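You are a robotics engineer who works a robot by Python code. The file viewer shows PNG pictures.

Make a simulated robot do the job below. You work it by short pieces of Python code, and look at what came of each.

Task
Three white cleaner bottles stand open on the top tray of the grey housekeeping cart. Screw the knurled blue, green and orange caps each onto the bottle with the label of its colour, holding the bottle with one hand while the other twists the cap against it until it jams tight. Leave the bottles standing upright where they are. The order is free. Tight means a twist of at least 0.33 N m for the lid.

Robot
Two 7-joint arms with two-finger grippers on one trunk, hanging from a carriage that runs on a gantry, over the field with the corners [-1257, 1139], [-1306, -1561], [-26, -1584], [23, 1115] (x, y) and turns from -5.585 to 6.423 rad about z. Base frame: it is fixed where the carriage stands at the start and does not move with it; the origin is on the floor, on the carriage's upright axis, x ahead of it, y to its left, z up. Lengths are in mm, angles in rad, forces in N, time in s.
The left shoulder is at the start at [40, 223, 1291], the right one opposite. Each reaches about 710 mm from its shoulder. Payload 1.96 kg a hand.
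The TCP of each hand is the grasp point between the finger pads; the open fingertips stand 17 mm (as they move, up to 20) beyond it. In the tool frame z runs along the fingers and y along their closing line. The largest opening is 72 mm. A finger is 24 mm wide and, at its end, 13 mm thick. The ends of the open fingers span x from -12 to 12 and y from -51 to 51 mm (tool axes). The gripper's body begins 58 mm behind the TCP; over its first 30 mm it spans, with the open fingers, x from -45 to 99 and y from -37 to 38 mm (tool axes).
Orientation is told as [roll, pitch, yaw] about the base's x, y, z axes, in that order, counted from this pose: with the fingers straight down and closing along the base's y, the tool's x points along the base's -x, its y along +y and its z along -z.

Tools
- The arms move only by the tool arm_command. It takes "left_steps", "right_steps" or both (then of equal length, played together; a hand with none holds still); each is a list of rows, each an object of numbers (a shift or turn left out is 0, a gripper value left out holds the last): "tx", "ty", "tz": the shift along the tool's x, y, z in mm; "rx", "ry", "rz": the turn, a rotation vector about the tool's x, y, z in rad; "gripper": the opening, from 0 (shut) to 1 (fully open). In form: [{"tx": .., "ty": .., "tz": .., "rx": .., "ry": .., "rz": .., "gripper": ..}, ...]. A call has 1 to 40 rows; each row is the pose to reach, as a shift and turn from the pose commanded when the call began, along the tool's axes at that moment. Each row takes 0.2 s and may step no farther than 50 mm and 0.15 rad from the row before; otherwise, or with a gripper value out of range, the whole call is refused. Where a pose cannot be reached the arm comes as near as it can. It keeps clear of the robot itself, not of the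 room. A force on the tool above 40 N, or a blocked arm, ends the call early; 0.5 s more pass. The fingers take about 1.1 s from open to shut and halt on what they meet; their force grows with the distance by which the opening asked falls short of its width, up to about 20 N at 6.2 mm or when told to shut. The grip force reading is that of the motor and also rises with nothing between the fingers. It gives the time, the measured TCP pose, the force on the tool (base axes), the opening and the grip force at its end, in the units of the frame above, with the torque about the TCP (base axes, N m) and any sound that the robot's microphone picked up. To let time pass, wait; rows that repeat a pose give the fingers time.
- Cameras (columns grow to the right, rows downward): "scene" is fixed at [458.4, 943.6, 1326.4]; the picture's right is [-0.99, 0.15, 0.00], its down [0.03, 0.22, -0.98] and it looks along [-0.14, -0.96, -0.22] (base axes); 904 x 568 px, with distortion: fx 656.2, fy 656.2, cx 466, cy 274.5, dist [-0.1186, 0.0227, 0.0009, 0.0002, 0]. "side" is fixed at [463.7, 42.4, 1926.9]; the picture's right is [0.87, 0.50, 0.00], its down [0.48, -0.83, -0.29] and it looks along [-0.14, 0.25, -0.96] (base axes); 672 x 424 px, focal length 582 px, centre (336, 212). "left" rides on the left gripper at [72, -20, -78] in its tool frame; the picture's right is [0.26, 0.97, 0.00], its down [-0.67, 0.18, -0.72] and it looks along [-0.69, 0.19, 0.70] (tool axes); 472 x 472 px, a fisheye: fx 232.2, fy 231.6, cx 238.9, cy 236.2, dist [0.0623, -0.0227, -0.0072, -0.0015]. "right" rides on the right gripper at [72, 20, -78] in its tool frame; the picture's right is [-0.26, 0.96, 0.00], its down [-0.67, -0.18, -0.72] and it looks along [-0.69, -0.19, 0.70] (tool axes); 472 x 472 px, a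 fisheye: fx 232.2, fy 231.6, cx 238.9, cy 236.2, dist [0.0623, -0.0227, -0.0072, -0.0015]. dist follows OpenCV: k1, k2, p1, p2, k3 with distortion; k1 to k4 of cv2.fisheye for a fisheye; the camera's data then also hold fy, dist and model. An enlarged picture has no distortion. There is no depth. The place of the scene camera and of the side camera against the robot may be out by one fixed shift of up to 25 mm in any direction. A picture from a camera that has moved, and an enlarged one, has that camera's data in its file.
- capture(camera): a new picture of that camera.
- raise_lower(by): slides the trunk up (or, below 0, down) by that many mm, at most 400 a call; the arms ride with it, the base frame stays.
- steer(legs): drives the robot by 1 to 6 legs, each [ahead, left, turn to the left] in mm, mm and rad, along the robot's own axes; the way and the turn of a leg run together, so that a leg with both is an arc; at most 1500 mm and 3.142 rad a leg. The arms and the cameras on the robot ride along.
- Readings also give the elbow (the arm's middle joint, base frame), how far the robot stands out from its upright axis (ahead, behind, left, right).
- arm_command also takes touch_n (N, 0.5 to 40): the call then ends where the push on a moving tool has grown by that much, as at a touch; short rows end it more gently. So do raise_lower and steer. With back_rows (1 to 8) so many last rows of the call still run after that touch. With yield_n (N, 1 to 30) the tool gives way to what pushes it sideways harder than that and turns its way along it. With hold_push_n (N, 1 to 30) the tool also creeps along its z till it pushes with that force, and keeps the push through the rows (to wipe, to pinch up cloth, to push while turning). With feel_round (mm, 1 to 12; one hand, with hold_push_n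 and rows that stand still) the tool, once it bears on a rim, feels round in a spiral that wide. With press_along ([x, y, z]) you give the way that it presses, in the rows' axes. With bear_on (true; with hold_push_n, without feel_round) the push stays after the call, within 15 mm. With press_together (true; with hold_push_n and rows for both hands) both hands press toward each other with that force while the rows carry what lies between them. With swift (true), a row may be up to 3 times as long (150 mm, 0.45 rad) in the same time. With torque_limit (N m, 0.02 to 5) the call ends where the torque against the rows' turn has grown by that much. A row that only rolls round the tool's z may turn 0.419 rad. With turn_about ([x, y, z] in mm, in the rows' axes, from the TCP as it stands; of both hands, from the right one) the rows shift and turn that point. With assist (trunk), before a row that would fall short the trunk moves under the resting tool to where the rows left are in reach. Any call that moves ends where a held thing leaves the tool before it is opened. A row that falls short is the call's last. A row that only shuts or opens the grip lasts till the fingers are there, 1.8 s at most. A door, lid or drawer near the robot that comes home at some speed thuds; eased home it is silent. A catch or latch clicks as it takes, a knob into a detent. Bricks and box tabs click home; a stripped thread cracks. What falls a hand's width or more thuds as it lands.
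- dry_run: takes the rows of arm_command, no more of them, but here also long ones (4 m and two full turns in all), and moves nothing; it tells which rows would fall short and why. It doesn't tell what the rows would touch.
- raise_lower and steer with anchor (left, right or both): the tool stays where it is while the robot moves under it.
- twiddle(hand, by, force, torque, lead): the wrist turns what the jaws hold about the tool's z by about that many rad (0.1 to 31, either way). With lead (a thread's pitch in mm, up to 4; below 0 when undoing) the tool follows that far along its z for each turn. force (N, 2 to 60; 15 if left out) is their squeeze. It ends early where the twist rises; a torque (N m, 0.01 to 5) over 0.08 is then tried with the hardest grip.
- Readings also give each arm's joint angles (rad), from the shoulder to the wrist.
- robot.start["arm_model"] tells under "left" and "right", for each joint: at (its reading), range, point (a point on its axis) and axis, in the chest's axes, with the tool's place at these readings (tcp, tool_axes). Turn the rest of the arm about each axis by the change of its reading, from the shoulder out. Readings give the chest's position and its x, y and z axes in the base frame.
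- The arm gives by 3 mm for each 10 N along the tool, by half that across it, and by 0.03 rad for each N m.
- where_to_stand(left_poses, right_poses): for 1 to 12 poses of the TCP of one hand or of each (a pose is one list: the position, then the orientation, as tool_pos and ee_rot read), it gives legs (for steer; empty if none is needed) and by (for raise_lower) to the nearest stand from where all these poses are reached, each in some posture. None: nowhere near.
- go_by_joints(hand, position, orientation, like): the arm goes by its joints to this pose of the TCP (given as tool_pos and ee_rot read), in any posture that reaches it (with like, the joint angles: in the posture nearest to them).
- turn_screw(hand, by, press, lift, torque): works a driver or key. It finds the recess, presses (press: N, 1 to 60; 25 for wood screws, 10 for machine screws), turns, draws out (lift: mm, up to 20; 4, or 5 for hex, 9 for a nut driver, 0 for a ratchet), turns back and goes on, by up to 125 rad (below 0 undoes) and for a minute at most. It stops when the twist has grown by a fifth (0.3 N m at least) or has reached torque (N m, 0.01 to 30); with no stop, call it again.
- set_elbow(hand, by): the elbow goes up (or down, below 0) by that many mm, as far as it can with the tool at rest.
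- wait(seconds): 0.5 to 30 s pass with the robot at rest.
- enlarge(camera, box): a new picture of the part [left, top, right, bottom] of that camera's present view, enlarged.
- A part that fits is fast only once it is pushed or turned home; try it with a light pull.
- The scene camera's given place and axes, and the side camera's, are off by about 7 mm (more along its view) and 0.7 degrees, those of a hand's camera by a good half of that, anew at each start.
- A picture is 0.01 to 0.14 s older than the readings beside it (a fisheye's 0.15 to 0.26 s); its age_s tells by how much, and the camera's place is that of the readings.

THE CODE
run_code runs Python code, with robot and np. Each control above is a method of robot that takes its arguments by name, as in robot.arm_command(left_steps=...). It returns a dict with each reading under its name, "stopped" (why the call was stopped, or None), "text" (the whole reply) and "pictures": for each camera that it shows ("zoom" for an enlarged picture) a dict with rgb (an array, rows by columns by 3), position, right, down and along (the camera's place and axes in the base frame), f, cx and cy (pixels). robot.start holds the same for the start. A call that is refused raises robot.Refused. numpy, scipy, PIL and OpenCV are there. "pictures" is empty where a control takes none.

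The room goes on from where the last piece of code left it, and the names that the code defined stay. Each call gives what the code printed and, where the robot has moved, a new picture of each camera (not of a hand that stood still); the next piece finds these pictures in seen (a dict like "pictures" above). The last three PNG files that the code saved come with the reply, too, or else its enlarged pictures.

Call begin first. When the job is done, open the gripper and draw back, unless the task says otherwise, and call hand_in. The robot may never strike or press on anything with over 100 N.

Request:
begin()

```text
The code runs in /workdir/runs/start0.
time_s: 0.0
left_tool_pos: [259.2, 391.7, 1293.7]
left_ee_rot: [0.001, -0.001, 0.0]
left_ft_force: [0.0, -0.7, -0.6]
left_torque: [0.01, 0.02, -0.02]
left_gripper_width: 71.9
left_grip_force: 0.0
left_joint angles: [2.96, -0.202, -0.998, 2.011, -0.641, -1.122, -0.398]
left_elbow: [100.5, 191.8, 1544.5]
right_tool_pos: [368.7, 7.1, 1367.9]
right_ee_rot: [0.0, 0.001, 0.0]
right_ft_force: [-0.2, 0.2, -0.1]
right_torque: [0.0, -0.04, 0.02]
right_gripper_width: 71.8
right_grip_force: 0.1
right_joint angles: [2.806, -0.253, 0.641, 1.173, 0.393, -1.552, 0.29]
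right_elbow: [142.9, -141.2, 1519.6]
trunk travel left (down, up): [-694.0, 146.0]
robot x, y, heading: [0.4, -0.2, 0.003]
stands out: [413.0, 94.0, 443.0, 285.0]
chest position: [-0.4, 0.1, 1290.9]
chest axes: [[1.0, 0.0, 0.0], [0.0, 1.0, 0.0], [0.0, 0.0, 1.0]]
at 0 s; pictures: scene, right, left, side
```

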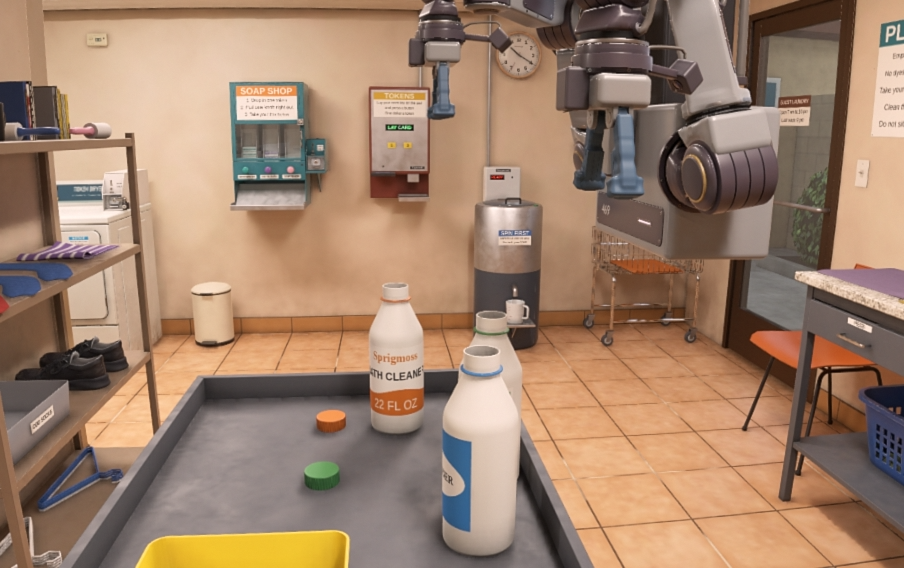

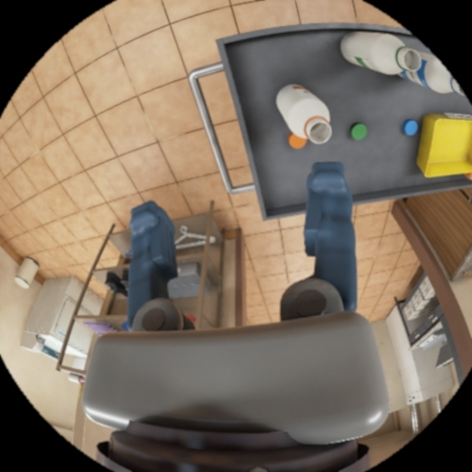

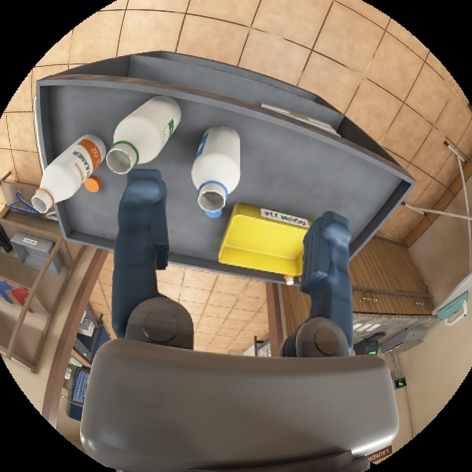

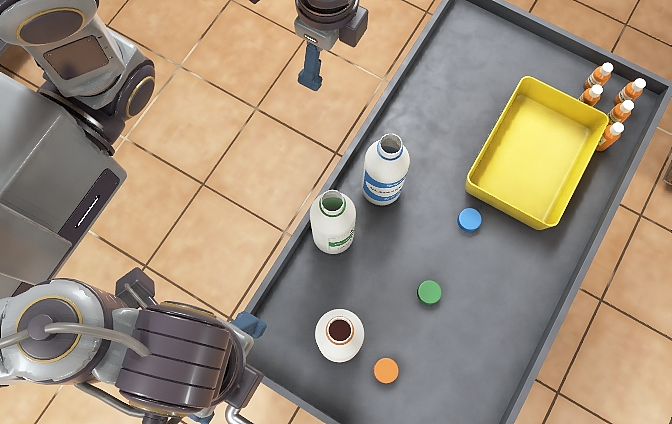

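```python
print(robot.start.keys())
for k,v in robot.start.items():
    if k not in('pictures','text'): print(k,v)
for k,p in robot.start['pictures'].items():
    print(k,{a:(b if a!='rgb' else b.shape) for a,b in p.items()})
r=robot.enlarge(camera='side',box=[280,110,520,410])
r=robot.enlarge(camera='scene',box=[280,260,580,568])
```

```text
dict_keys(['stopped', 'text', 'time_s', 'left_tool_pos', 'left_ee_rot', 'left_ft_force', 'left_torque', 'left_gripper_width', 'left_grip_force', 'left_joint angles', 'left_elbow', 'right_tool_pos', 'right_ee_rot', 'right_ft_force', 'right_torque', 'right_gripper_width', 'right_grip_force', 'right_joint angles', 'right_elbow', 'trunk travel left (down, up)', 'robot x, y, heading', 'stands out', 'chest position', 'chest axes', 'pictures', 'arm_model'])
stopped None
time_s 0.0
left_tool_pos [259.2, 391.7, 1293.7]
left_ee_rot [0.001, -0.001, 0.0]
left_ft_force [0.0, -0.7, -0.6]
left_torque [0.01, 0.02, -0.02]
left_gripper_width 71.9
left_grip_force 0.0
left_joint angles [2.96, -0.202, -0.998, 2.011, -0.641, -1.122, -0.398]
left_elbow [100.5, 191.8, 1544.5]
right_tool_pos [368.7, 7.1, 1367.9]
right_ee_rot [0.0, 0.001, 0.0]
right_ft_force [-0.2, 0.2, -0.1]
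right_torque [0.0, -0.04, 0.02]
right_gripper_width 71.8
right_grip_force 0.1
right_joint angles [2.806, -0.253, 0.641, 1.173, 0.393, -1.552, 0.29]
right_elbow [142.9, -141.2, 1519.6]
trunk travel left (down, up) [-694.0, 146.0]
robot x, y, heading [0.4, -0.2, 0.003]
stands out [413.0, 94.0, 443.0, 285.0]
chest position [-0.4, 0.1, 1290.9]
chest axes [[1.0, 0.0, 0.0], [0.0, 1.0, 0.0], [0.0, 0.0, 1.0]]
arm_model {'left': {'at': [2.96008, -0.20298, -0.99815, 2.01062, -0.64001, -1.1219, -0.39794], 'range': [[-1.15192, 2.96706], [-0.40143, 2.56563], [-2.56563, 2.56563], [0.03491, 2.51327], [-1.46608, 1.46608], [-2.00713, 2.00713], [-3.00197, 3.00197]], 'point': [[40.0, 157.9, 0.0], [40.0, 222.7, 0.0], [53.8, 206.9, 75.3], [101.7, 193.0, 253.0], [201.5, 367.1, 207.0], [259.1, 391.4, 176.9], [259.1, 391.4, 121.9]], 'axis': [[0.0, -1.0, 0.0], [-0.9836, 0.0, 0.1805], [-0.1768, 0.2016, -0.9634], [-0.8069, 0.5308, 0.2592], [0.4, 0.1681, 0.901], [0.3876, -0.9218, -0.0001], [0.0, -0.0001, 1.0]], 'slides': [False, False, False, False, False, False, False], 'tcp': [259.2, 391.4, 3.9], 'tool_axes': [[-1.0, -0.0001, 0.0], [-0.0001, 1.0, 0.0001], [0.0, 0.0001, -1.0]]}, 'right': {'at': [2.80597, -0.2529, 0.64106, 1.17216, 0.39287, -1.55073, 0.28972], 'range': [[-1.15192, 2.96706], [-0.40143, 2.56563], [-2.56563, 2.56563], [0.03491, 2.51327], [-1.46608, 1.46608], [-2.00713, 2.00713], [-3.00197, 3.00197]], 'point': [[40.0, -157.9, 0.0], [40.0, -222.7, 0.0], [64.9, -203.1, 71.5], [142.8, -141.4, 227.0], [301.6, -12.6, 250.9], [368.1, 7.2, 249.5], [368.1, 7.2, 194.5]], 'axis': [[0.0, -1.0, 0.0], [0.9442, 0.0, -0.3294], [0.319, 0.2501, 0.9142], [-0.6307, 0.776, 0.0077], [-0.0194, -0.0058, -0.9998], [0.2856, -0.9584, 0.0], [-0.0002, -0.0001, -1.0]], 'slides': [False, False, False, False, False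, False, False], 'tcp': [368.0, 7.2, 76.5], 'tool_axes': [[-1.0, 0.0002, 0.0002], [0.0002, 1.0, -0.0001], [-0.0002, -0.0001, -1.0]]}}
scene {'position': array([ 458.4,  943.6, 1326.4]), 'right': array([-0.9894,  0.1452,  0.    ]), 'down': array([ 0.0322,  0.2193, -0.9751]), 'along': array([-0.1416, -0.9648, -0.2216]), 'f': 656.2, 'cx': 466.0, 'cy': 274.5, 'fy': 656.2, 'dist': array([-0.1186,  0.0227,  0.0009,  0.0002,  0.    ]), 'model': 'radial', 'age_s': 0.081, 'rgb': (568, 904, 3)}
right {'position': array([ 296.6,   26.7, 1443.5]), 'right': array([ 2.625e-01,  9.649e-01, -2.000e-04]), 'down': array([ 0.6752, -0.1835,  0.7145]), 'along': array([ 0.6893, -0.1876, -0.6996]), 'f': 232.2, 'cx': 238.9, 'cy': 236.2, 'fy': 231.6, 'dist': array([ 0.0623, -0.0227, -0.0072, -0.0015]), 'model': 'fisheye', 'age_s': 0.156, 'rgb': (472, 472, 3)}
left {'position': array([ 186.7,  370.9, 1373.3]), 'right': array([-2.612e-01,  9.653e-01, -9.000e-04]), 'down': array([0.6747, 0.1832, 0.7149]), 'along': array([ 0.6903,  0.1861, -0.6992]), 'f': 232.2, 'cx': 238.9, 'cy': 236.2, 'fy': 231.6, 'dist': array([ 0.0623, -0.0227, -0.0072, -0.0015]), 'model': 'fisheye', 'age_s': 0.161, 'rgb': (472, 472, 3)}
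side {'position': array([ 463.7,   42.4, 1926.9]), 'right': array([0.8681, 0.4963, 0.    ]), 'down': array([ 0.4754, -0.8316, -0.2871]), 'along': array([-0.1425,  0.2492, -0.9579]), 'f': 582.5, 'cx': 336.0, 'cy': 212.0, 'age_s': 0.069, 'rgb': (424, 672, 3)}
at 0 s; pictures: 002_zoom.png, 003_zoom.png
```

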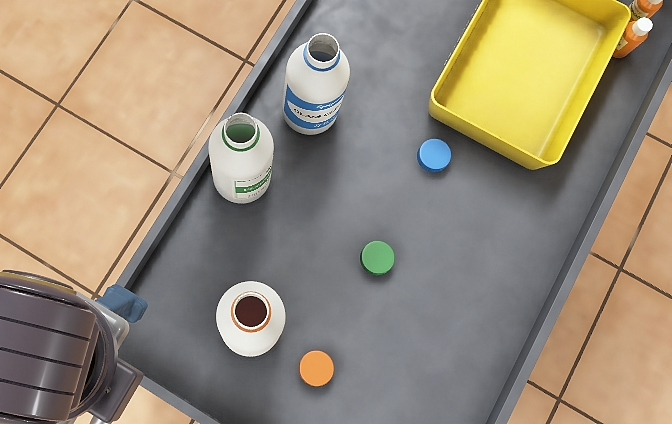

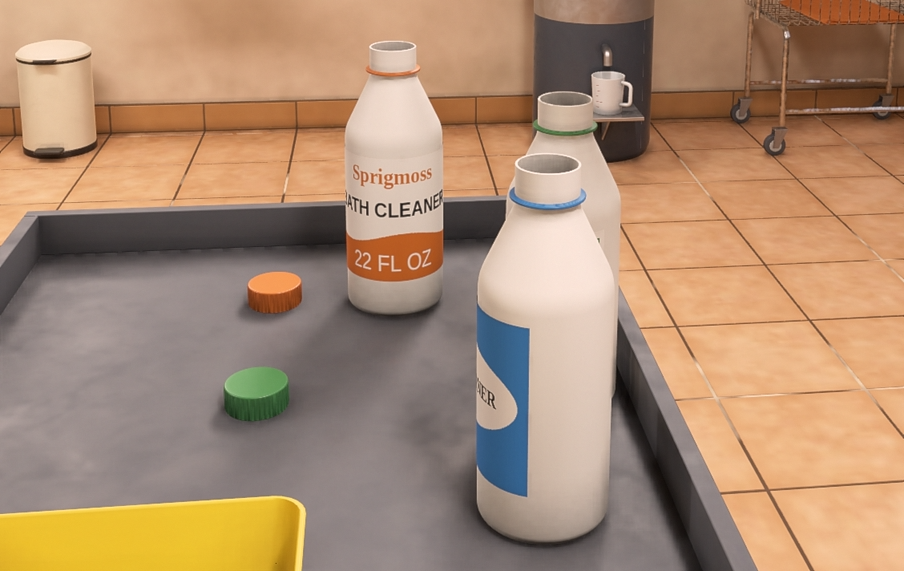

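```python
import cv2
from scipy.spatial.transform import Rotation as Rot
from PIL import Image
np.set_printoptions(precision=3,suppress=True,linewidth=160)
def ray(p,u,v):
    fx=p['f'];fy=p.get('fy',fx)
    K=np.array([[fx,0,p['cx']],[0,fy,p['cy']],[0,0,1.]])
    m=p.get('model')
    pt=np.array([[[u,v]]],float)
    if m=='fisheye':
        x,y=cv2.fisheye.undistortPoints(pt,K,np.array(p['dist'],float))[0,0]
    elif m=='radial':
        x,y=cv2.undistortPoints(pt,K,np.array(p['dist'],float))[0,0]
    else:
        x,y=(u-p['cx'])/fx,(v-p['cy'])/fy
    d=np.array(p['right'])*x+np.array(p['down'])*y+np.array(p['along'])
    return np.array(p['position'],float),d/np.linalg.norm(d)
def proj(p,X):
    X=np.atleast_2d(np.array(X,float))-np.array(p['position'])
    c=np.stack([X@np.array(p['right']),X@np.array(p['down']),X@np.array(p['along'])],1)
    fx=p['f'];fy=p.get('fy',fx)
    m=p.get('model')
    if m=='fisheye':
        r=np.hypot(c[:,0],c[:,1]);th=np.arctan2(r,c[:,2]);k=p['dist']
        td=th*(1+k[0]*th**2+k[1]*th**4+k[2]*th**6+k[3]*th**8)
        x=td*c[:,0]/np.maximum(r,1e-9);y=td*c[:,1]/np.maximum(r,1e-9)
    else:
        x=c[:,0]/c[:,2];y=c[:,1]/c[:,2]
        if m=='radial':
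            k=p['dist'];r2=x*x+y*y;s=1+k[0]*r2+k[1]*r2*r2+k[4]*r2**3
            x,y=x*s+2*k[2]*x*y+k[3]*(r2+2*x*x),y*s+k[2]*(r2+2*y*y)+2*k[3]*x*y
    return np.stack([p['cx']+fx*x,p['cy']+fy*y],1)
def tri(rays):
    A=np.zeros((3,3));b=np.zeros(3)
    for o,d in rays:
        M=np.eye(3)-np.outer(d,d);A+=M;b+=M@o
    X=np.linalg.solve(A,b)
    return X,[round(float(np.linalg.norm(np.cross(X-o,d))),1) for o,d in rays]
def onz(p,u,v,z):
    o,d=ray(p,u,v);return o+d*(z-o[2])/d[2]
P0=robot.start['pictures']
obs={'om':{'scene':(396,285.5),'side':(340,329),'right':(319,131),'left':(41.5,201)},
'gm':{'scene':(491,314.5),'side':(333,201),'right':(412,60),'left':(121,159)},
'bm':{'scene':(482,351),'side':(390.5,144),'left':(212,198)},
'oc':{'scene':(331,415),'side':(386,370.5),'right':(297,141),'left':(92,185)},
'gc':{'scene':(322,469),'side':(429.5,292),'right':(359.5,131.5)},
'bc':{'side':(470,218.5),'right':(410.5,127.5),'left':(213,211)}}
for k,o in obs.items():
    print(k,*tri([ray(P0[c],*uv) for c,uv in o.items()]))
```

```text
om [ 430.925  108.536 1126.47 ] [4.4, 1.4, 1.2, 3.6]
gm [ 333.485  263.206 1126.894] [3.6, 0.9, 1.3, 3.0]
bm [ 363.833  383.304 1128.02 ] [3.3, 1.8, 4.2]
oc [523.406 102.639 946.874] [4.4, 2.4, 1.9, 5.5]
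gc [524.874 253.653 945.062] [0.8, 0.1, 0.8]
bc [528.468 399.497 954.234] [1.9, 5.3, 5.4]
at 0 s; pictures: none, as the robot has not moved
```

```python
Z={}
Z['o']=robot.enlarge(camera='scene',box=[270,270,540,440])['pictures']['zoom']
Z['b']=robot.enlarge(camera='scene',box=[280,300,700,565])['pictures']['zoom']
Z['n']=robot.enlarge(camera='scene',box=[410,300,560,395])['pictures']['zoom']
for k,p in Z.items(): print(k,{a:(b if a!='rgb' else b.shape) for a,b in p.items()})
```

```text
o {'position': array([ 458.4,  943.6, 1326.4]), 'right': array([-0.989,  0.145,  0.   ]), 'down': array([ 0.032,  0.219, -0.975]), 'along': array([-0.142, -0.965, -0.222]), 'f': 2163.0, 'cx': 657.9, 'cy': 15.2, 'age_s': 0.081, 'rgb': (571, 904, 3)}
b {'position': array([ 458.4,  943.6, 1326.4]), 'right': array([-0.989,  0.145,  0.   ]), 'down': array([ 0.032,  0.219, -0.975]), 'along': array([-0.142, -0.965, -0.222]), 'f': 1355.9, 'cx': 399.3, 'cy': -52.8, 'age_s': 0.081, 'rgb': (571, 904, 3)}
n {'position': array([ 458.4,  943.6, 1326.4]), 'right': array([-0.989,  0.145,  0.   ]), 'down': array([ 0.032,  0.219, -0.975]), 'along': array([-0.142, -0.965, -0.222]), 'f': 3912.7, 'cx': 337.5, 'cy': -152.2, 'age_s': 0.081, 'rgb': (571, 904, 3)}
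at 0 s; pictures: 004_zoom.png, 005_zoom.png, 006_zoom.png
```

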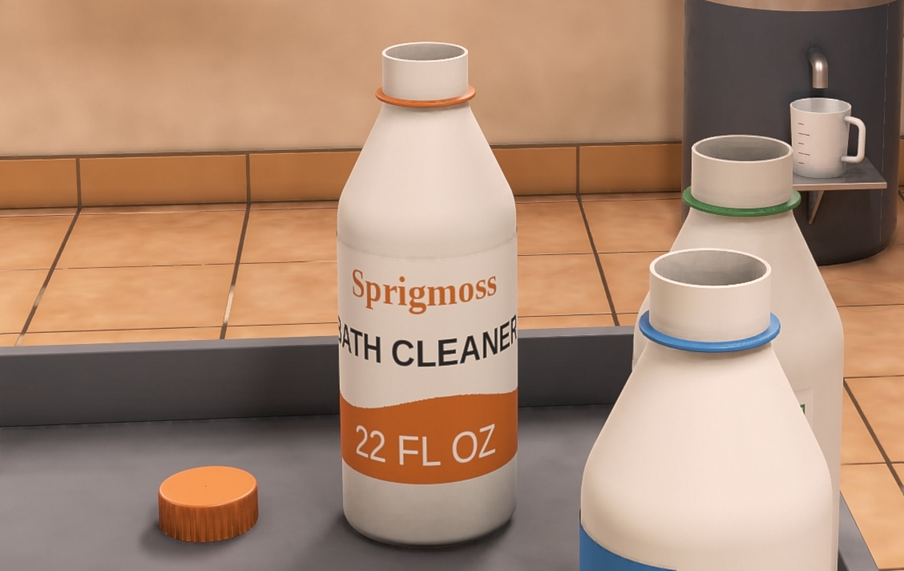

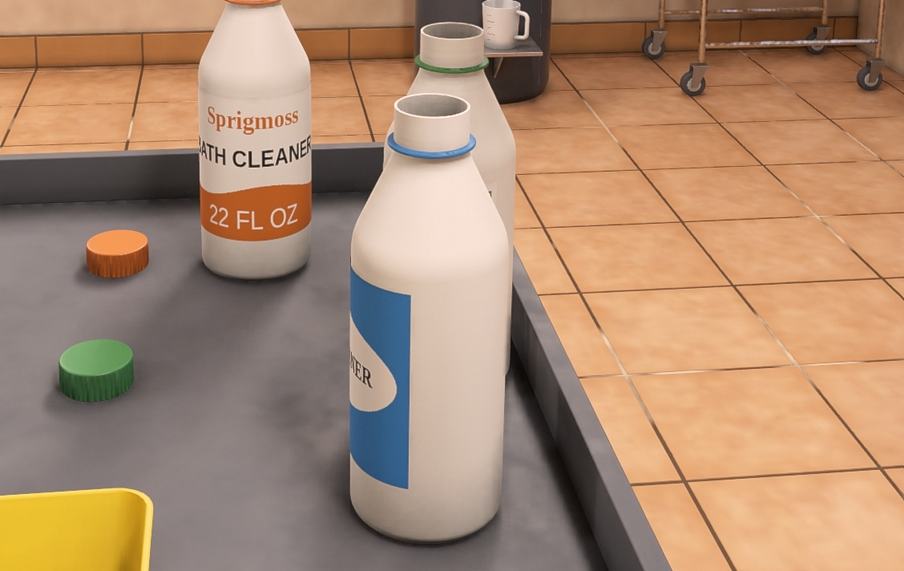

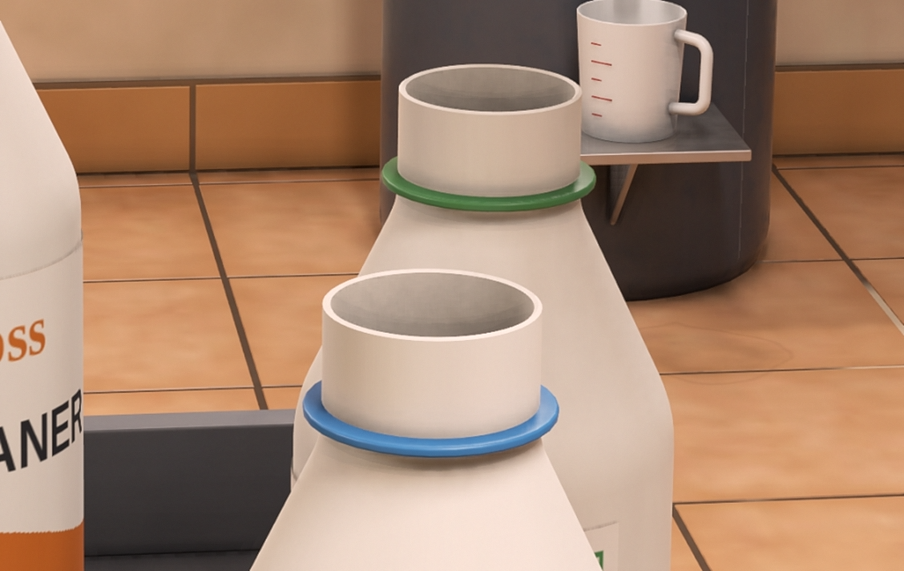

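```python
from scipy.optimize import least_squares
AM=robot.start['arm_model']
R0=np.diag([-1.,1,-1])
def rpy2R(r): return Rot.from_euler('xyz',r).as_matrix()@R0
def R2rpy(R): return Rot.from_matrix(R@R0.T).as_euler('xyz')
def fk(h,q,full=False):
    m=AM[h];R=np.eye(3);t=np.zeros(3);pts=[]
    for i in range(7):
        p=np.array(m['point'][i]);a=np.array(m['axis'][i]);a=a/np.linalg.norm(a)
        pts.append(R@p+t)
        Ri=Rot.from_rotvec(a*(q[i]-m['at'][i])).as_matrix()
        t=R@(p-Ri@p)+t;R=R@Ri
    P=R@np.array(m['tcp'])+t;T=R@np.array(m['tool_axes']).T
    return (P,T,np.array(pts)) if full else (P,T)
def ik(h,P,T,q0,w=0.5):
    rg=np.array(AM[h]['range'])
    def f(q):
        p,t=fk(h,q)
        return np.r_[p-P,200*Rot.from_matrix(t@T.T).as_rotvec(),w*(q-q0)]
    s=least_squares(f,np.clip(q0,rg[:,0]+.03,rg[:,1]-.03),bounds=(rg[:,0]+.02,rg[:,1]-.02),max_nfev=60)
    return s.x,np.linalg.norm(s.fun[:6])
for h in('left','right'):
    P,T,pts=fk(h,np.zeros(7),True);print(h,P,T,pts,sep='\n')
def horiz(az,up=True,pitch=0):
    z=np.array([np.cos(az)*np.cos(pitch),np.sin(az)*np.cos(pitch),-np.sin(pitch)])
    x=np.array([np.cos(az)*np.sin(pitch),np.sin(az)*np.sin(pitch),np.cos(pitch)])*(1 if up else -1)
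    return np.stack([x,np.cross(z,x),z],1)
for up in(True,False):
  for az in (0.3,0.6,0.9):
    print(up,az,R2rpy(horiz(az,up)),robot.where_to_stand(right_poses=[[431,108,1085,*R2rpy(horiz(az,up))]],left_poses=[[431,108,1150,0,0,0],[523,103,950,0,0,0]])['text'])
```

```text
left
[  40.057  222.667 -707.02 ]
[[-1. -0. -0.]
 [-0.  1. -0.]
 [ 0. -0. -1.]]
[[  40.     157.9      0.   ]
 [  40.     222.7      0.   ]
 [  40.02   222.657  -78.168]
 [  12.238  222.676 -260.631]
 [  39.972  222.629 -464.635]
 [  39.975  222.695 -534.02 ]
 [  39.968  222.687 -589.02 ]]
right
[  39.781 -222.798 -707.026]
[[-1.  0. -0.]
 [ 0.  1. -0.]
 [ 0. -0. -1.]]
[[  40.    -157.9      0.   ]
 [  40.    -222.7      0.   ]
 [  40.038 -222.667  -78.208]
 [  12.201 -222.732 -260.637]
 [  39.888 -222.764 -464.626]
 [  39.882 -222.787 -534.026]
 [  39.882 -222.793 -589.026]]
solution.py:74: UserWarning: Gimbal lock detected. Setting third angle to zero since it is not possible to uniquely determine all angles.
True 0.3 [2.842 1.571 0.   ] legs: [[0.0, 0.0, -0.262]]
by: -100.0
True 0.6 [2.542 1.571 0.   ] legs: [[0.0, 0.0, -0.262]]
by: -100.0
True 0.9 [2.242 1.571 0.   ] legs: [[0.0, 0.0, -0.262]]
by: -100.0
False 0.3 [ 0.3   -1.571  0.   ] legs: [[0.0, 0.0, -0.262]]
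by: -100.0
False 0.6 [ 0.6   -1.571  0.   ] legs: [[0.0, 0.0, -0.262]]
by: -100.0
False 0.9 [ 0.9   -1.571  0.   ] legs: [[0.0, 0.0, -0.262]]
by: -100.0
at 0 s; pictures: scene, side
```

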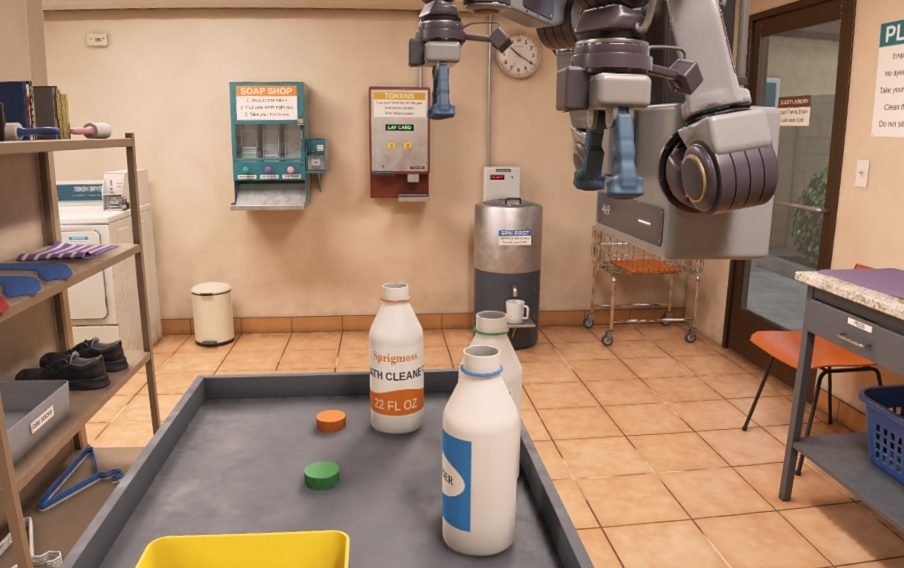

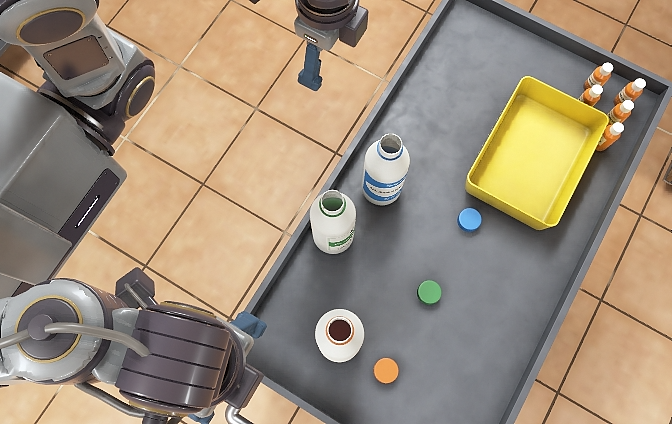

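```python
import warnings;warnings.filterwarnings('ignore')
S=P0['scene'];D=P0['side']
# rim corners
print('far corner robot side',tri([ray(P0['right'],217,40),ray(P0['left'],36,81),ray(D,238,313)]))
print('far corner other side',tri([ray(P0['right'],263,219),ray(S,198,376)]))
print('near corner robot side',tri([ray(P0['left'],416,181),ray(D,465,-35)]))
for uv in [(300,228),(360,136),(440,8)]: print(onz(D,*uv,968))
print('bottle bases',onz(S,396,424,930),onz(S,478,537,930))
rng=np.random.default_rng(0)
def iks(h,P,T,n=25):
    rg=np.array(AM[h]['range']);out=[]
    for i in range(n):
        q,e=ik(h,P,T,rng.uniform(rg[:,0],rg[:,1]),w=0.01)
        if e<0.5: out.append(q)
    return out
for up in (False,True):
 for az in (0.3,0.7):
  for P in ([431,0,-100],[333,0,-100]):
    print('up',up,'az',az,P)
    L=iks('right',np.array(P),horiz(az,up),12)
    L.sort(key=lambda q:fk('right',q,True)[2][3][2])
    for q in L[::2]: print('   ',q,fk('right',q,True)[2][3])
```

```text
far corner robot side (array([ 271.936,   29.032, 1015.44 ]), [33.0, 8.9, 33.3])
far corner other side (array([726.8  , -20.58 , 959.704]), [1.5, 1.5])
near corner robot side (array([294.483, 848.137, 966.974]), [9.5, 9.5])
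[281.913 236.69  968.   ]
[287.89  436.349 968.   ]
[291.459 745.954 968.   ]
bottle bases [433.567 115.637 930.   ] [364.311 384.523 930.   ]
up False az 0.3 [431, 0, -100]
    [ 1.892  0.212  1.045  2.145  0.616  1.536 -0.408] [ 290.973 -254.069   68.822]
up False az 0.3 [333, 0, -100]
    [-0.064 -0.04   1.963  2.424 -1.033  0.467  2.379] [  34.054 -186.561 -259.555]
    [ 1.13   0.295  1.695  2.423  1.093  1.962 -0.756] [ 274.295 -272.052 -106.678]
    [ 1.964  0.053  0.85   2.439 -0.143  1.92  -0.921] [ 288.475 -215.77    83.183]
up False az 0.7 [431, 0, -100]
    [ 0.617  0.591  2.146  2.169 -0.12   0.603 -2.382] [ 185.016 -348.557 -178.441]
    [ 1.334  0.694  1.282  2.154 -0.607  0.665 -2.078] [ 249.422 -369.003  -58.708]
up False az 0.7 [333, 0, -100]
    [ 1.294  0.492  0.926  2.493 -1.444  0.763 -2.832] [ 266.529 -326.198  -81.734]
    [ 1.296  0.491  0.924  2.493 -1.446  0.763 -2.832] [ 266.744 -325.969  -81.427]
up True az 0.3 [431, 0, -100]
    [ 0.954  0.291  1.486  2.07  -1.428  0.927  0.054] [ 248.715 -270.96  -151.057]
    [ 2.079 -0.157  0.365  2.089 -1.272  1.586  1.626] [ 276.247 -172.284  101.741]
    [ 2.082 -0.052  0.47   2.121 -0.952  1.555  1.808] [ 278.534 -196.656  105.495]
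up True az 0.3 [333, 0, -100]
    [ 0.039  0.     1.891  2.42  -1.159  0.478 -0.748] [  58.862 -196.29  -260.11 ]
    [ 0.238  0.052  1.745  2.411 -1.395  0.505 -0.726] [ 106.25  -208.951 -253.243]
    [ 0.261  0.056  1.727  2.41  -1.422  0.509 -0.723] [ 111.607 -209.92  -251.831]
    [1.299 0.308 1.528 2.429 0.871 1.946 2.36 ] [ 287.058 -275.347  -70.   ]
    [ 2.188 -0.214  0.604  2.433 -0.643  1.933  2.151] [ 258.164 -151.918  126.889]
up True az 0.7 [431, 0, -100]
    [ 0.642  0.605  2.114  2.169 -0.141  0.604  0.772] [ 187.996 -351.241 -174.026]
    [ 2.067  0.006  0.199  2.083 -1.404  0.962  1.557] [ 282.202 -218.906  100.143]
up True az 0.7 [333, 0, -100]
    [ 1.278  0.501  0.944  2.493 -1.425  0.761  0.309] [ 264.506 -328.24   -84.653]
    [ 1.28   0.5    0.942  2.493 -1.428  0.761  0.309] [ 264.785 -327.953  -84.269]
at 0 s; pictures: none, as the robot has not moved
```

```python
ST={}
def upd(r):
    global ST
    for k,v in r.items():
        if k not in('pictures','text'): ST[k]=v
    return r
upd(robot.start)
def pose(h): return np.array(ST[h+'_tool_pos'],float),rpy2R(ST[h+'_ee_rot'])
def show(r=None,hs=('left','right')):
    if r is not None: print('stopped:',r.get('stopped'),'| t',r.get('time_s'), '| sound' if 'sound' in r['text'].lower() else '', [l for l in r['text'].split('\n') if 'sound' in l.lower() or 'short' in l.lower()])
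    for h in hs:
        print(h,ST[h+'_tool_pos'],ST[h+'_ee_rot'],'F',ST[h+'_ft_force'],'T',ST[h+'_torque'],'w',ST[h+'_gripper_width'],ST[h+'_grip_force'],'q',ST[h+'_joint angles'],'el',ST[h+'_elbow'])
def rows_to(h,P,R=None,g=None,step=30,rstep=0.12,frm=None,hold=0):
    p,T=frm if frm is not None else pose(h)
    if R is None:R=T
    d=T.T@(np.array(P,float)-p);rv=Rot.from_matrix(T.T@R).as_rotvec()
    n=int(max(1,np.ceil(np.linalg.norm(d)/step),np.ceil(np.linalg.norm(rv)/rstep)))
    rows=[]
    for i in list(range(1,n+1))+[n]*hold:
        s=i/n;row=dict(zip(('tx','ty','tz','rx','ry','rz'),[float(x) for x in np.r_[d*s,rv*s]]))
        if g is not None: row['gripper']=g
        rows.append(row)
    return rows
def move(h,P,R=None,g=None,step=30,rstep=0.12,hold=0,**kw):
    return upd(robot.arm_command(**{h+'_steps':rows_to(h,P,R,g,step,rstep,hold=hold)},**kw))
def dry(h,P,R=None,**kw):
    return robot.dry_run(**{h+'_steps':rows_to(h,P,R,**kw)})['text']
def down(yaw): return rpy2R([0,0,yaw])
VIEWS=[]
def snap(h,name=None):
    r=robot.capture(camera=h);p=r['pictures'][h];p=dict(p);p['hand']=h;p['tcp']=pose(h);VIEWS.append(p);return p
print(dry('left',[340,340,1240],down(0)))
r=move('left',[340,340,1240],down(0));print(r['text'])
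```

```text
every row is in reach
time_s: 1.4
left_tool_pos: [337.6, 339.9, 1241.2]
left_ee_rot: [0.001, 0.0, 0.0]
left_ft_force: [-0.1, -0.2, -0.1]
left_torque: [-0.02, 0.02, 0.02]
left_gripper_width: 71.9
left_grip_force: 0.1
left_joint angles: [2.78, -0.188, -0.742, 1.929, -0.677, -0.946, -0.099]
left_elbow: [148.4, 191.7, 1525.0]
right_tool_pos: [368.7, 7.1, 1367.9]
right_ee_rot: [0.0, 0.001, 0.0]
right_ft_force: [0.3, -0.2, -1.1]
right_torque: [0.03, -0.03, 0.01]
right_gripper_width: 71.8
right_grip_force: 0.0
right_joint angles: [2.806, -0.253, 0.641, 1.173, 0.393, -1.55, 0.29]
right_elbow: [142.9, -141.2, 1519.6]
left joints allow a turn about the tool's z of: [3.142, -3.316]
trunk travel left (down, up): [-694.0, 146.0]
robot x, y, heading: [0.4, -0.2, 0.003]
stands out: [413.0, 94.0, 392.0, 285.0]
chest position: [-0.4, 0.1, 1291.1]
chest axes: [[1.0, 0.0, 0.0], [0.0, 1.0, 0.0], [0.0, 0.0, 1.0]]
at 1 s; pictures: scene, left, side
```

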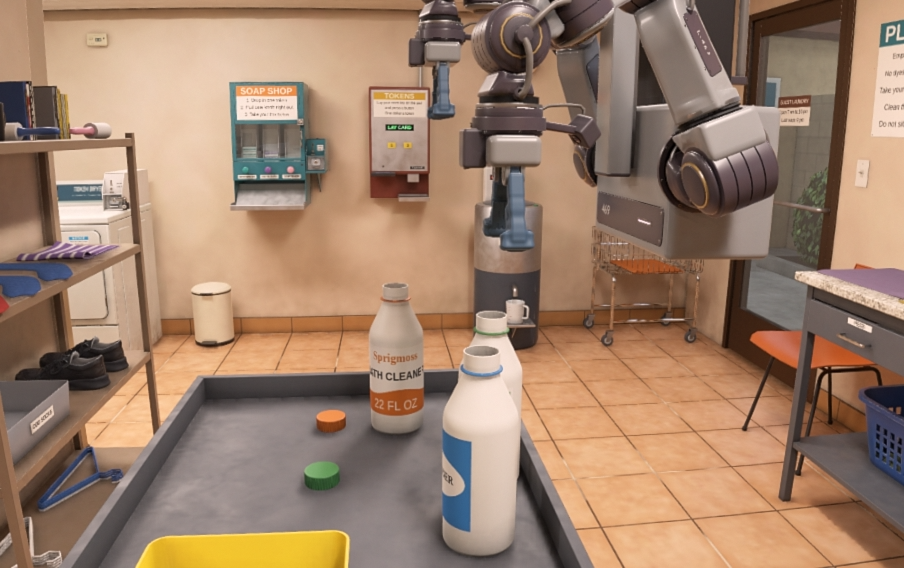

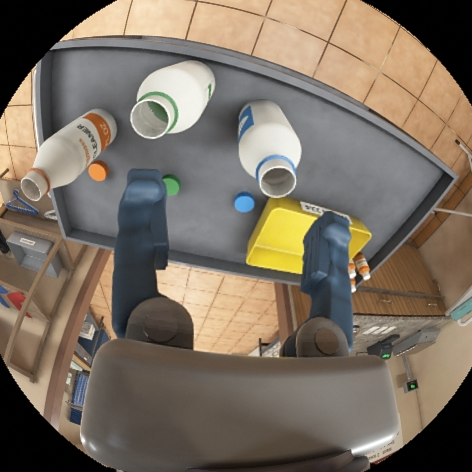

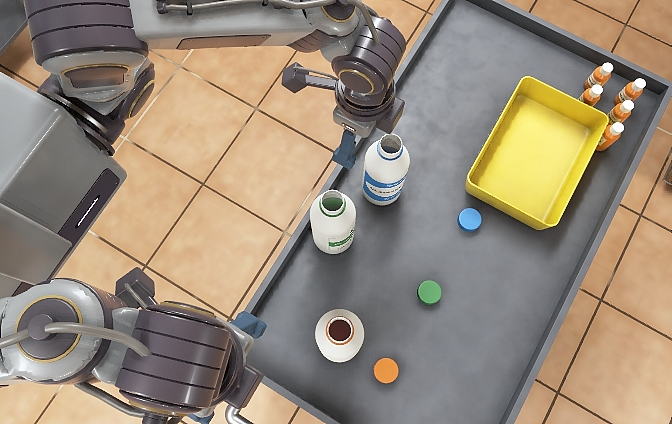

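```python
ZS=[]
def zoom(cam,X,half=40,keep=True,tag=None):
    p=robot.capture(camera=cam)['pictures'][cam]
    u,v=proj(p,X)[0]
    H,W=p['rgb'].shape[:2]
    hw=half*W/H
    box=[int(round(max(0,u-hw))),int(round(max(0,v-half))),int(round(min(W,u+hw))),int(round(min(H,v+half)))]
    z=dict(robot.enlarge(camera=cam,box=box)['pictures']['zoom']);z['cam']=cam;z['tag']=tag
    z['parent']={k:v for k,v in p.items() if k!='rgb'}
    if cam in('left','right'): z['tcp']=pose(cam)
    if keep: ZS.append(z)
    return z
def montage(ims,name,cols=3,size=None):
    ims=[np.array(i['rgb'] if isinstance(i,dict) else i) for i in ims]
    if size: ims=[cv2.resize(i,(int(size*i.shape[1]/i.shape[0]),size),interpolation=cv2.INTER_AREA) for i in ims]
    h=max(i.shape[0] for i in ims);w=max(i.shape[1] for i in ims)
    cols=min(cols,len(ims));rows=-(-len(ims)//cols);M=np.zeros((rows*h,cols*w,3),np.uint8)
    for k,i in enumerate(ims): M[k//cols*h:k//cols*h+i.shape[0],k%cols*w:k%cols*w+i.shape[1]]=i
    Image.fromarray(M).save(name)
M={'o':np.array([431,108.5,1127]),'g':np.array([333.5,263,1127]),'b':np.array([364,383,1127.])}
C={'o':np.array([523.4,102.6,946]),'g':np.array([525,253.6,946]),'b':np.array([528,399,946.])}
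zs=[zoom('left',M[k],40,tag=k) for k in 'ogb']
for z in zs: print({a:(b if a!='rgb' else b.shape) for a,b in z.items() if a not in('parent','tcp')})
print(zs[0]['parent'])
montage(zs,'m.png')
```

```text
{'position': array([ 266.1,  320.1, 1321.2]), 'right': array([-0.263,  0.965,  0.001]), 'down': array([0.675, 0.183, 0.714]), 'along': array([ 0.689,  0.188, -0.7  ]), 'f': 528.9, 'cx': 912.3, 'cy': 435.3, 'age_s': 0.175, 'rgb': (472, 472, 3), 'cam': 'left', 'tag': 'o'}
{'position': array([ 266.1,  320.1, 1321.2]), 'right': array([-0.263,  0.965,  0.001]), 'down': array([0.675, 0.183, 0.714]), 'along': array([ 0.689,  0.188, -0.7  ]), 'f': 856.2, 'cx': 634.6, 'cy': 794.5, 'age_s': 0.175, 'rgb': (472, 472, 3), 'cam': 'left', 'tag': 'g'}
{'position': array([ 266.1,  320.1, 1321.2]), 'right': array([-0.263,  0.965,  0.001]), 'down': array([0.675, 0.183, 0.714]), 'along': array([ 0.689,  0.188, -0.7  ]), 'f': 1217.3, 'cx': 28.2, 'cy': 599.7, 'age_s': 0.175, 'rgb': (472, 472, 3), 'cam': 'left', 'tag': 'b'}
{'position': array([ 266.1,  320.1, 1321.2]), 'right': array([-0.263,  0.965,  0.001]), 'down': array([0.675, 0.183, 0.714]), 'along': array([ 0.689,  0.188, -0.7  ]), 'f': 232.2, 'cx': 238.9, 'cy': 236.2, 'fy': 231.6, 'dist': array([ 0.062, -0.023, -0.007, -0.002]), 'model': 'fisheye', 'age_s': 0.175}
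at 1 s; pictures: m.png
```

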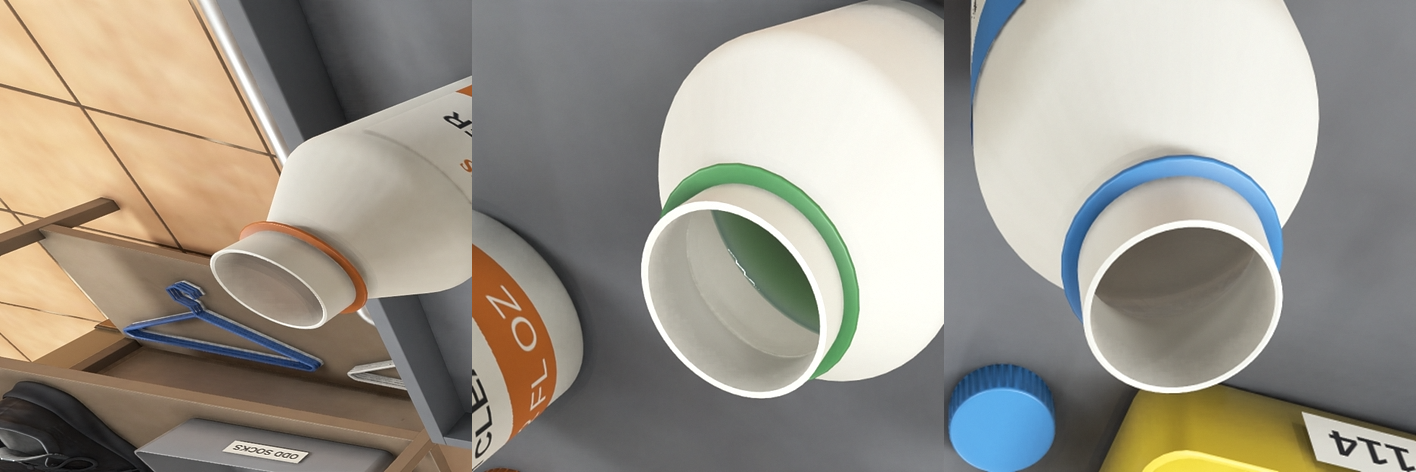

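```python
from scipy.ndimage import map_coordinates,gaussian_filter
from scipy.optimize import minimize
TH=np.linspace(0,2*np.pi,90,endpoint=False)
def circ(X,r,th=TH): return np.array(X)+np.stack([r*np.cos(th),r*np.sin(th),0*th],1)
def samp(I,uv): return map_coordinates(I,[uv[:,1],uv[:,0]],order=1,mode='nearest')
def fit_rim(z,X0,rad=14):
    I=z['rgb'].astype(float).min(2)
    sc=z['f']/((np.array(X0)-z['position'])@z['along'])
    def score(a,Ib,w):
        X=np.array([a[0],a[1],X0[2]])
        c=samp(Ib,proj(z,circ(X,a[2])));i=samp(Ib,proj(z,circ(X,a[2]-w)));o=samp(Ib,proj(z,circ(X,a[2]+w)))
        return np.mean(np.tanh((c-i)/25))+np.mean(np.tanh((c-o)/25))
    Ib=gaussian_filter(I,0.4*sc)
    best=max(((score([X0[0]+dx,X0[1]+dy,r],Ib,2.0),X0[0]+dx,X0[1]+dy,r) for dx in np.arange(-rad,rad+.1,1) for dy in np.arange(-rad,rad+.1,1) for r in(16.2,)))
    Ib=gaussian_filter(I,0.2*sc)
    a0=np.array(best[1:])
    s=minimize(lambda a:-score(a,Ib,1.3),a0,method='Nelder-Mead',options=dict(initial_simplex=np.vstack([a0,a0+np.eye(3)*.4]),xatol=.01))
    X=np.array([s.x[0],s.x[1],X0[2]]);z['X']=X;z['r']=s.x[2];z['score']=-s.fun
    return X,s.x[2],-s.fun
def draw(z,cs,col=(255,0,0)):
    im=np.ascontiguousarray(z['rgb'].copy() if isinstance(z,dict) else z)
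    for X,r in cs:
        for u,v in proj(z,circ(X,r)[::2]): cv2.circle(im,(int(round(u)),int(round(v))),1,col,-1)
    return im
for z in zs: print(z['tag'],fit_rim(z,M[z['tag']]))
for P,yaw in [([400,330,1230],-1.4),([380,250,1230],1.3)]:
    print(dry('left',P,down(yaw)))
montage([draw(z,[(z['X'],z['r'])]) for z in zs],'m.png')
```

```text
o (array([ 443.052,   96.949, 1127.   ]), np.float64(16.391115159260686), np.float64(0.6959481114991641))
g (array([ 338.118,  262.535, 1127.   ]), np.float64(16.49778252942001), np.float64(0.7448192430536871))
b (array([ 372.84 ,  388.752, 1127.   ]), np.float64(16.593139124159762), np.float64(0.7478765657332125))
every row is in reach
every row is in reach
at 1 s; pictures: scene, side, m.png
```

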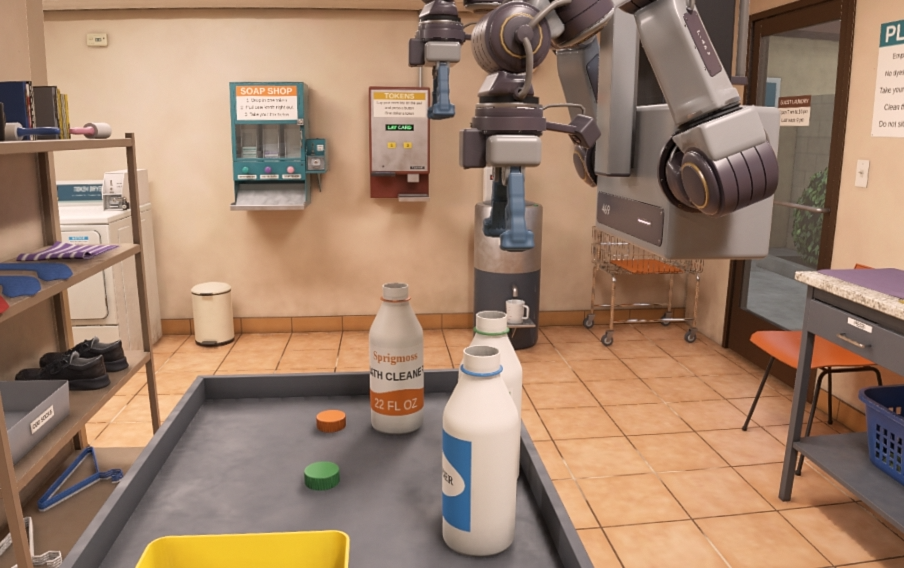

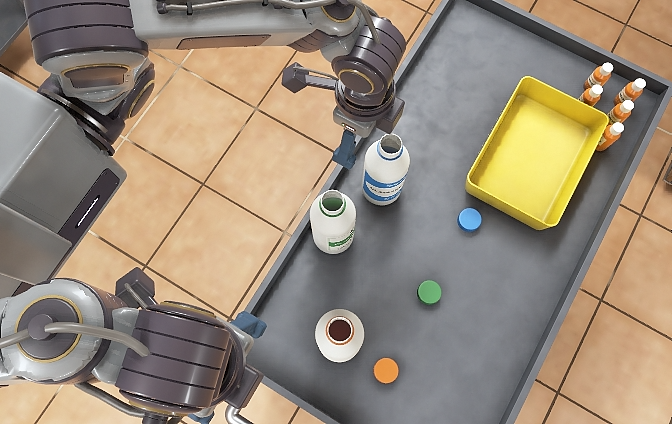

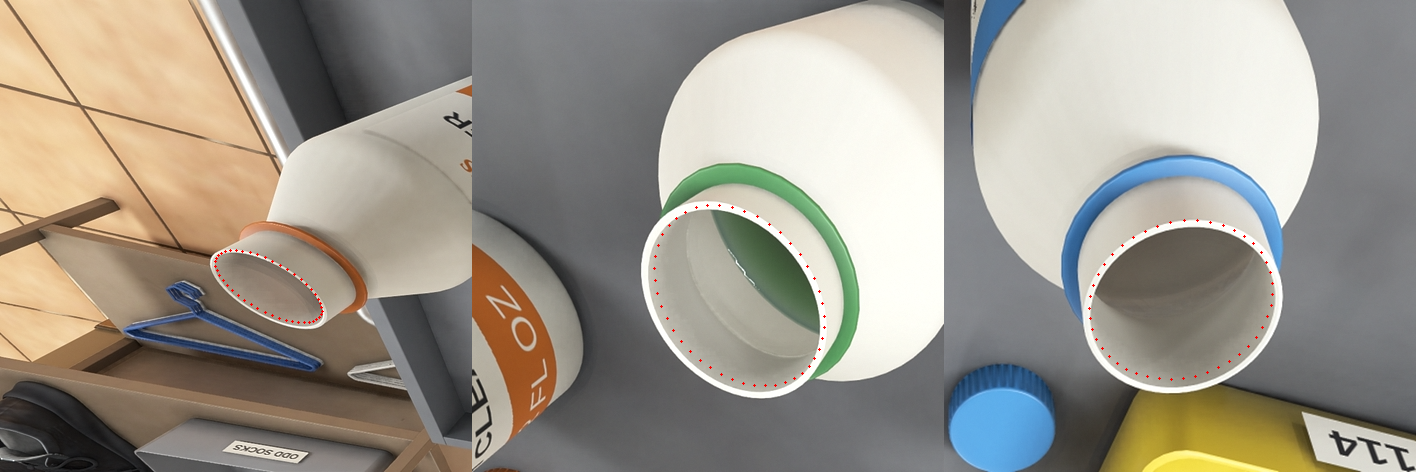

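```python
def projb(z,X):
    X=X-z['position'];d=X@z['along']
    return z['cx']+z['f']*(X@z['right'])/d, z['cy']+z['f']*(X@z['down'])/d
def fit_rim(z,X0,rad=18,rs=np.arange(15.2,18.3,.5),st=0.7):
    I=z['rgb'].astype(float).min(2)
    sc=z['f']/((np.array(X0)-z['position'])@z['along'])
    U=np.stack([np.cos(TH),np.sin(TH),0*TH],1)[::2]
    def score(A,Ib,w):
        A=np.atleast_2d(A);X=np.c_[A[:,:2],np.full(len(A),X0[2])]
        def s(dr):
            u,v=projb(z,X[:,None,:]+(A[:,2]+dr)[:,None,None]*U[None]);return map_coordinates(Ib,[v,u],order=1,mode='nearest')
        c=s(0);a=np.tanh((c-s(-w))/25);b=np.tanh((c-s(w))/25)
        return (np.minimum(a,b)+0.25*(a+b)).mean(1)
    g=np.arange(-rad,rad+.1,st)
    A=np.array(np.meshgrid(X0[0]+g,X0[1]+g,rs)).reshape(3,-1).T
    sc0=score(A,gaussian_filter(I,0.3*sc),1.6);a0=A[sc0.argmax()]
    Ib=gaussian_filter(I,0.25*sc)
    s=minimize(lambda a:-score(a,Ib,1.0)[0],a0,method='Nelder-Mead',options=dict(initial_simplex=np.vstack([a0,a0+np.eye(3)*.3]),xatol=.01))
    X=np.array([s.x[0],s.x[1],X0[2]]);z['X']=X;z['r']=s.x[2];z['score']=-s.fun
    return X,round(s.x[2],2),round(-s.fun,2)
for z in zs: print(z['tag'],fit_rim(z,M[z['tag']]))
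z2=[zoom('side',M[k],36,tag=k) for k in 'ogb']+[zoom('scene',M[k],45,tag=k) for k in 'ogb']+[zoom('right',M[k],40,tag=k) for k in 'og']
for z in z2: print(z['cam'],z['tag'],fit_rim(z,M[z['tag']],rad=40 if z['cam']=='scene' else 18))
montage([draw(z,[(z['X'],z['r'])])[:, (z['rgb'].shape[1]-z['rgb'].shape[0])//2:][:,:z['rgb'].shape[0]] for z in zs+z2],'m.png',4,400)
```

```text
o (array([ 444.511,   96.338, 1127.   ]), np.float64(17.49), np.float64(1.43))
g (array([ 339.24 ,  261.657, 1127.   ]), np.float64(17.45), np.float64(1.44))
b (array([ 374.018,  389.531, 1127.   ]), np.float64(17.52), np.float64(1.47))
side o (array([ 431.635,  108.698, 1127.   ]), np.float64(16.36), np.float64(1.45))
side g (array([ 331.902,  262.548, 1127.   ]), np.float64(16.4), np.float64(1.34))
side b (array([ 363.209,  382.497, 1127.   ]), np.float64(16.3), np.float64(1.45))
scene o (array([ 429.626,  125.462, 1127.   ]), np.float64(15.77), np.float64(0.71))
scene g (array([ 332.293,  274.609, 1127.   ]), np.float64(15.66), np.float64(0.86))
scene b (array([ 361.876,  386.984, 1127.   ]), np.float64(16.04), np.float64(0.87))
right o (array([ 434.322,  108.903, 1127.   ]), np.float64(16.44), np.float64(1.27))
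right g (array([ 334.597,  264.842, 1127.   ]), np.float64(16.52), np.float64(1.27))
at 1 s; pictures: m.png
```

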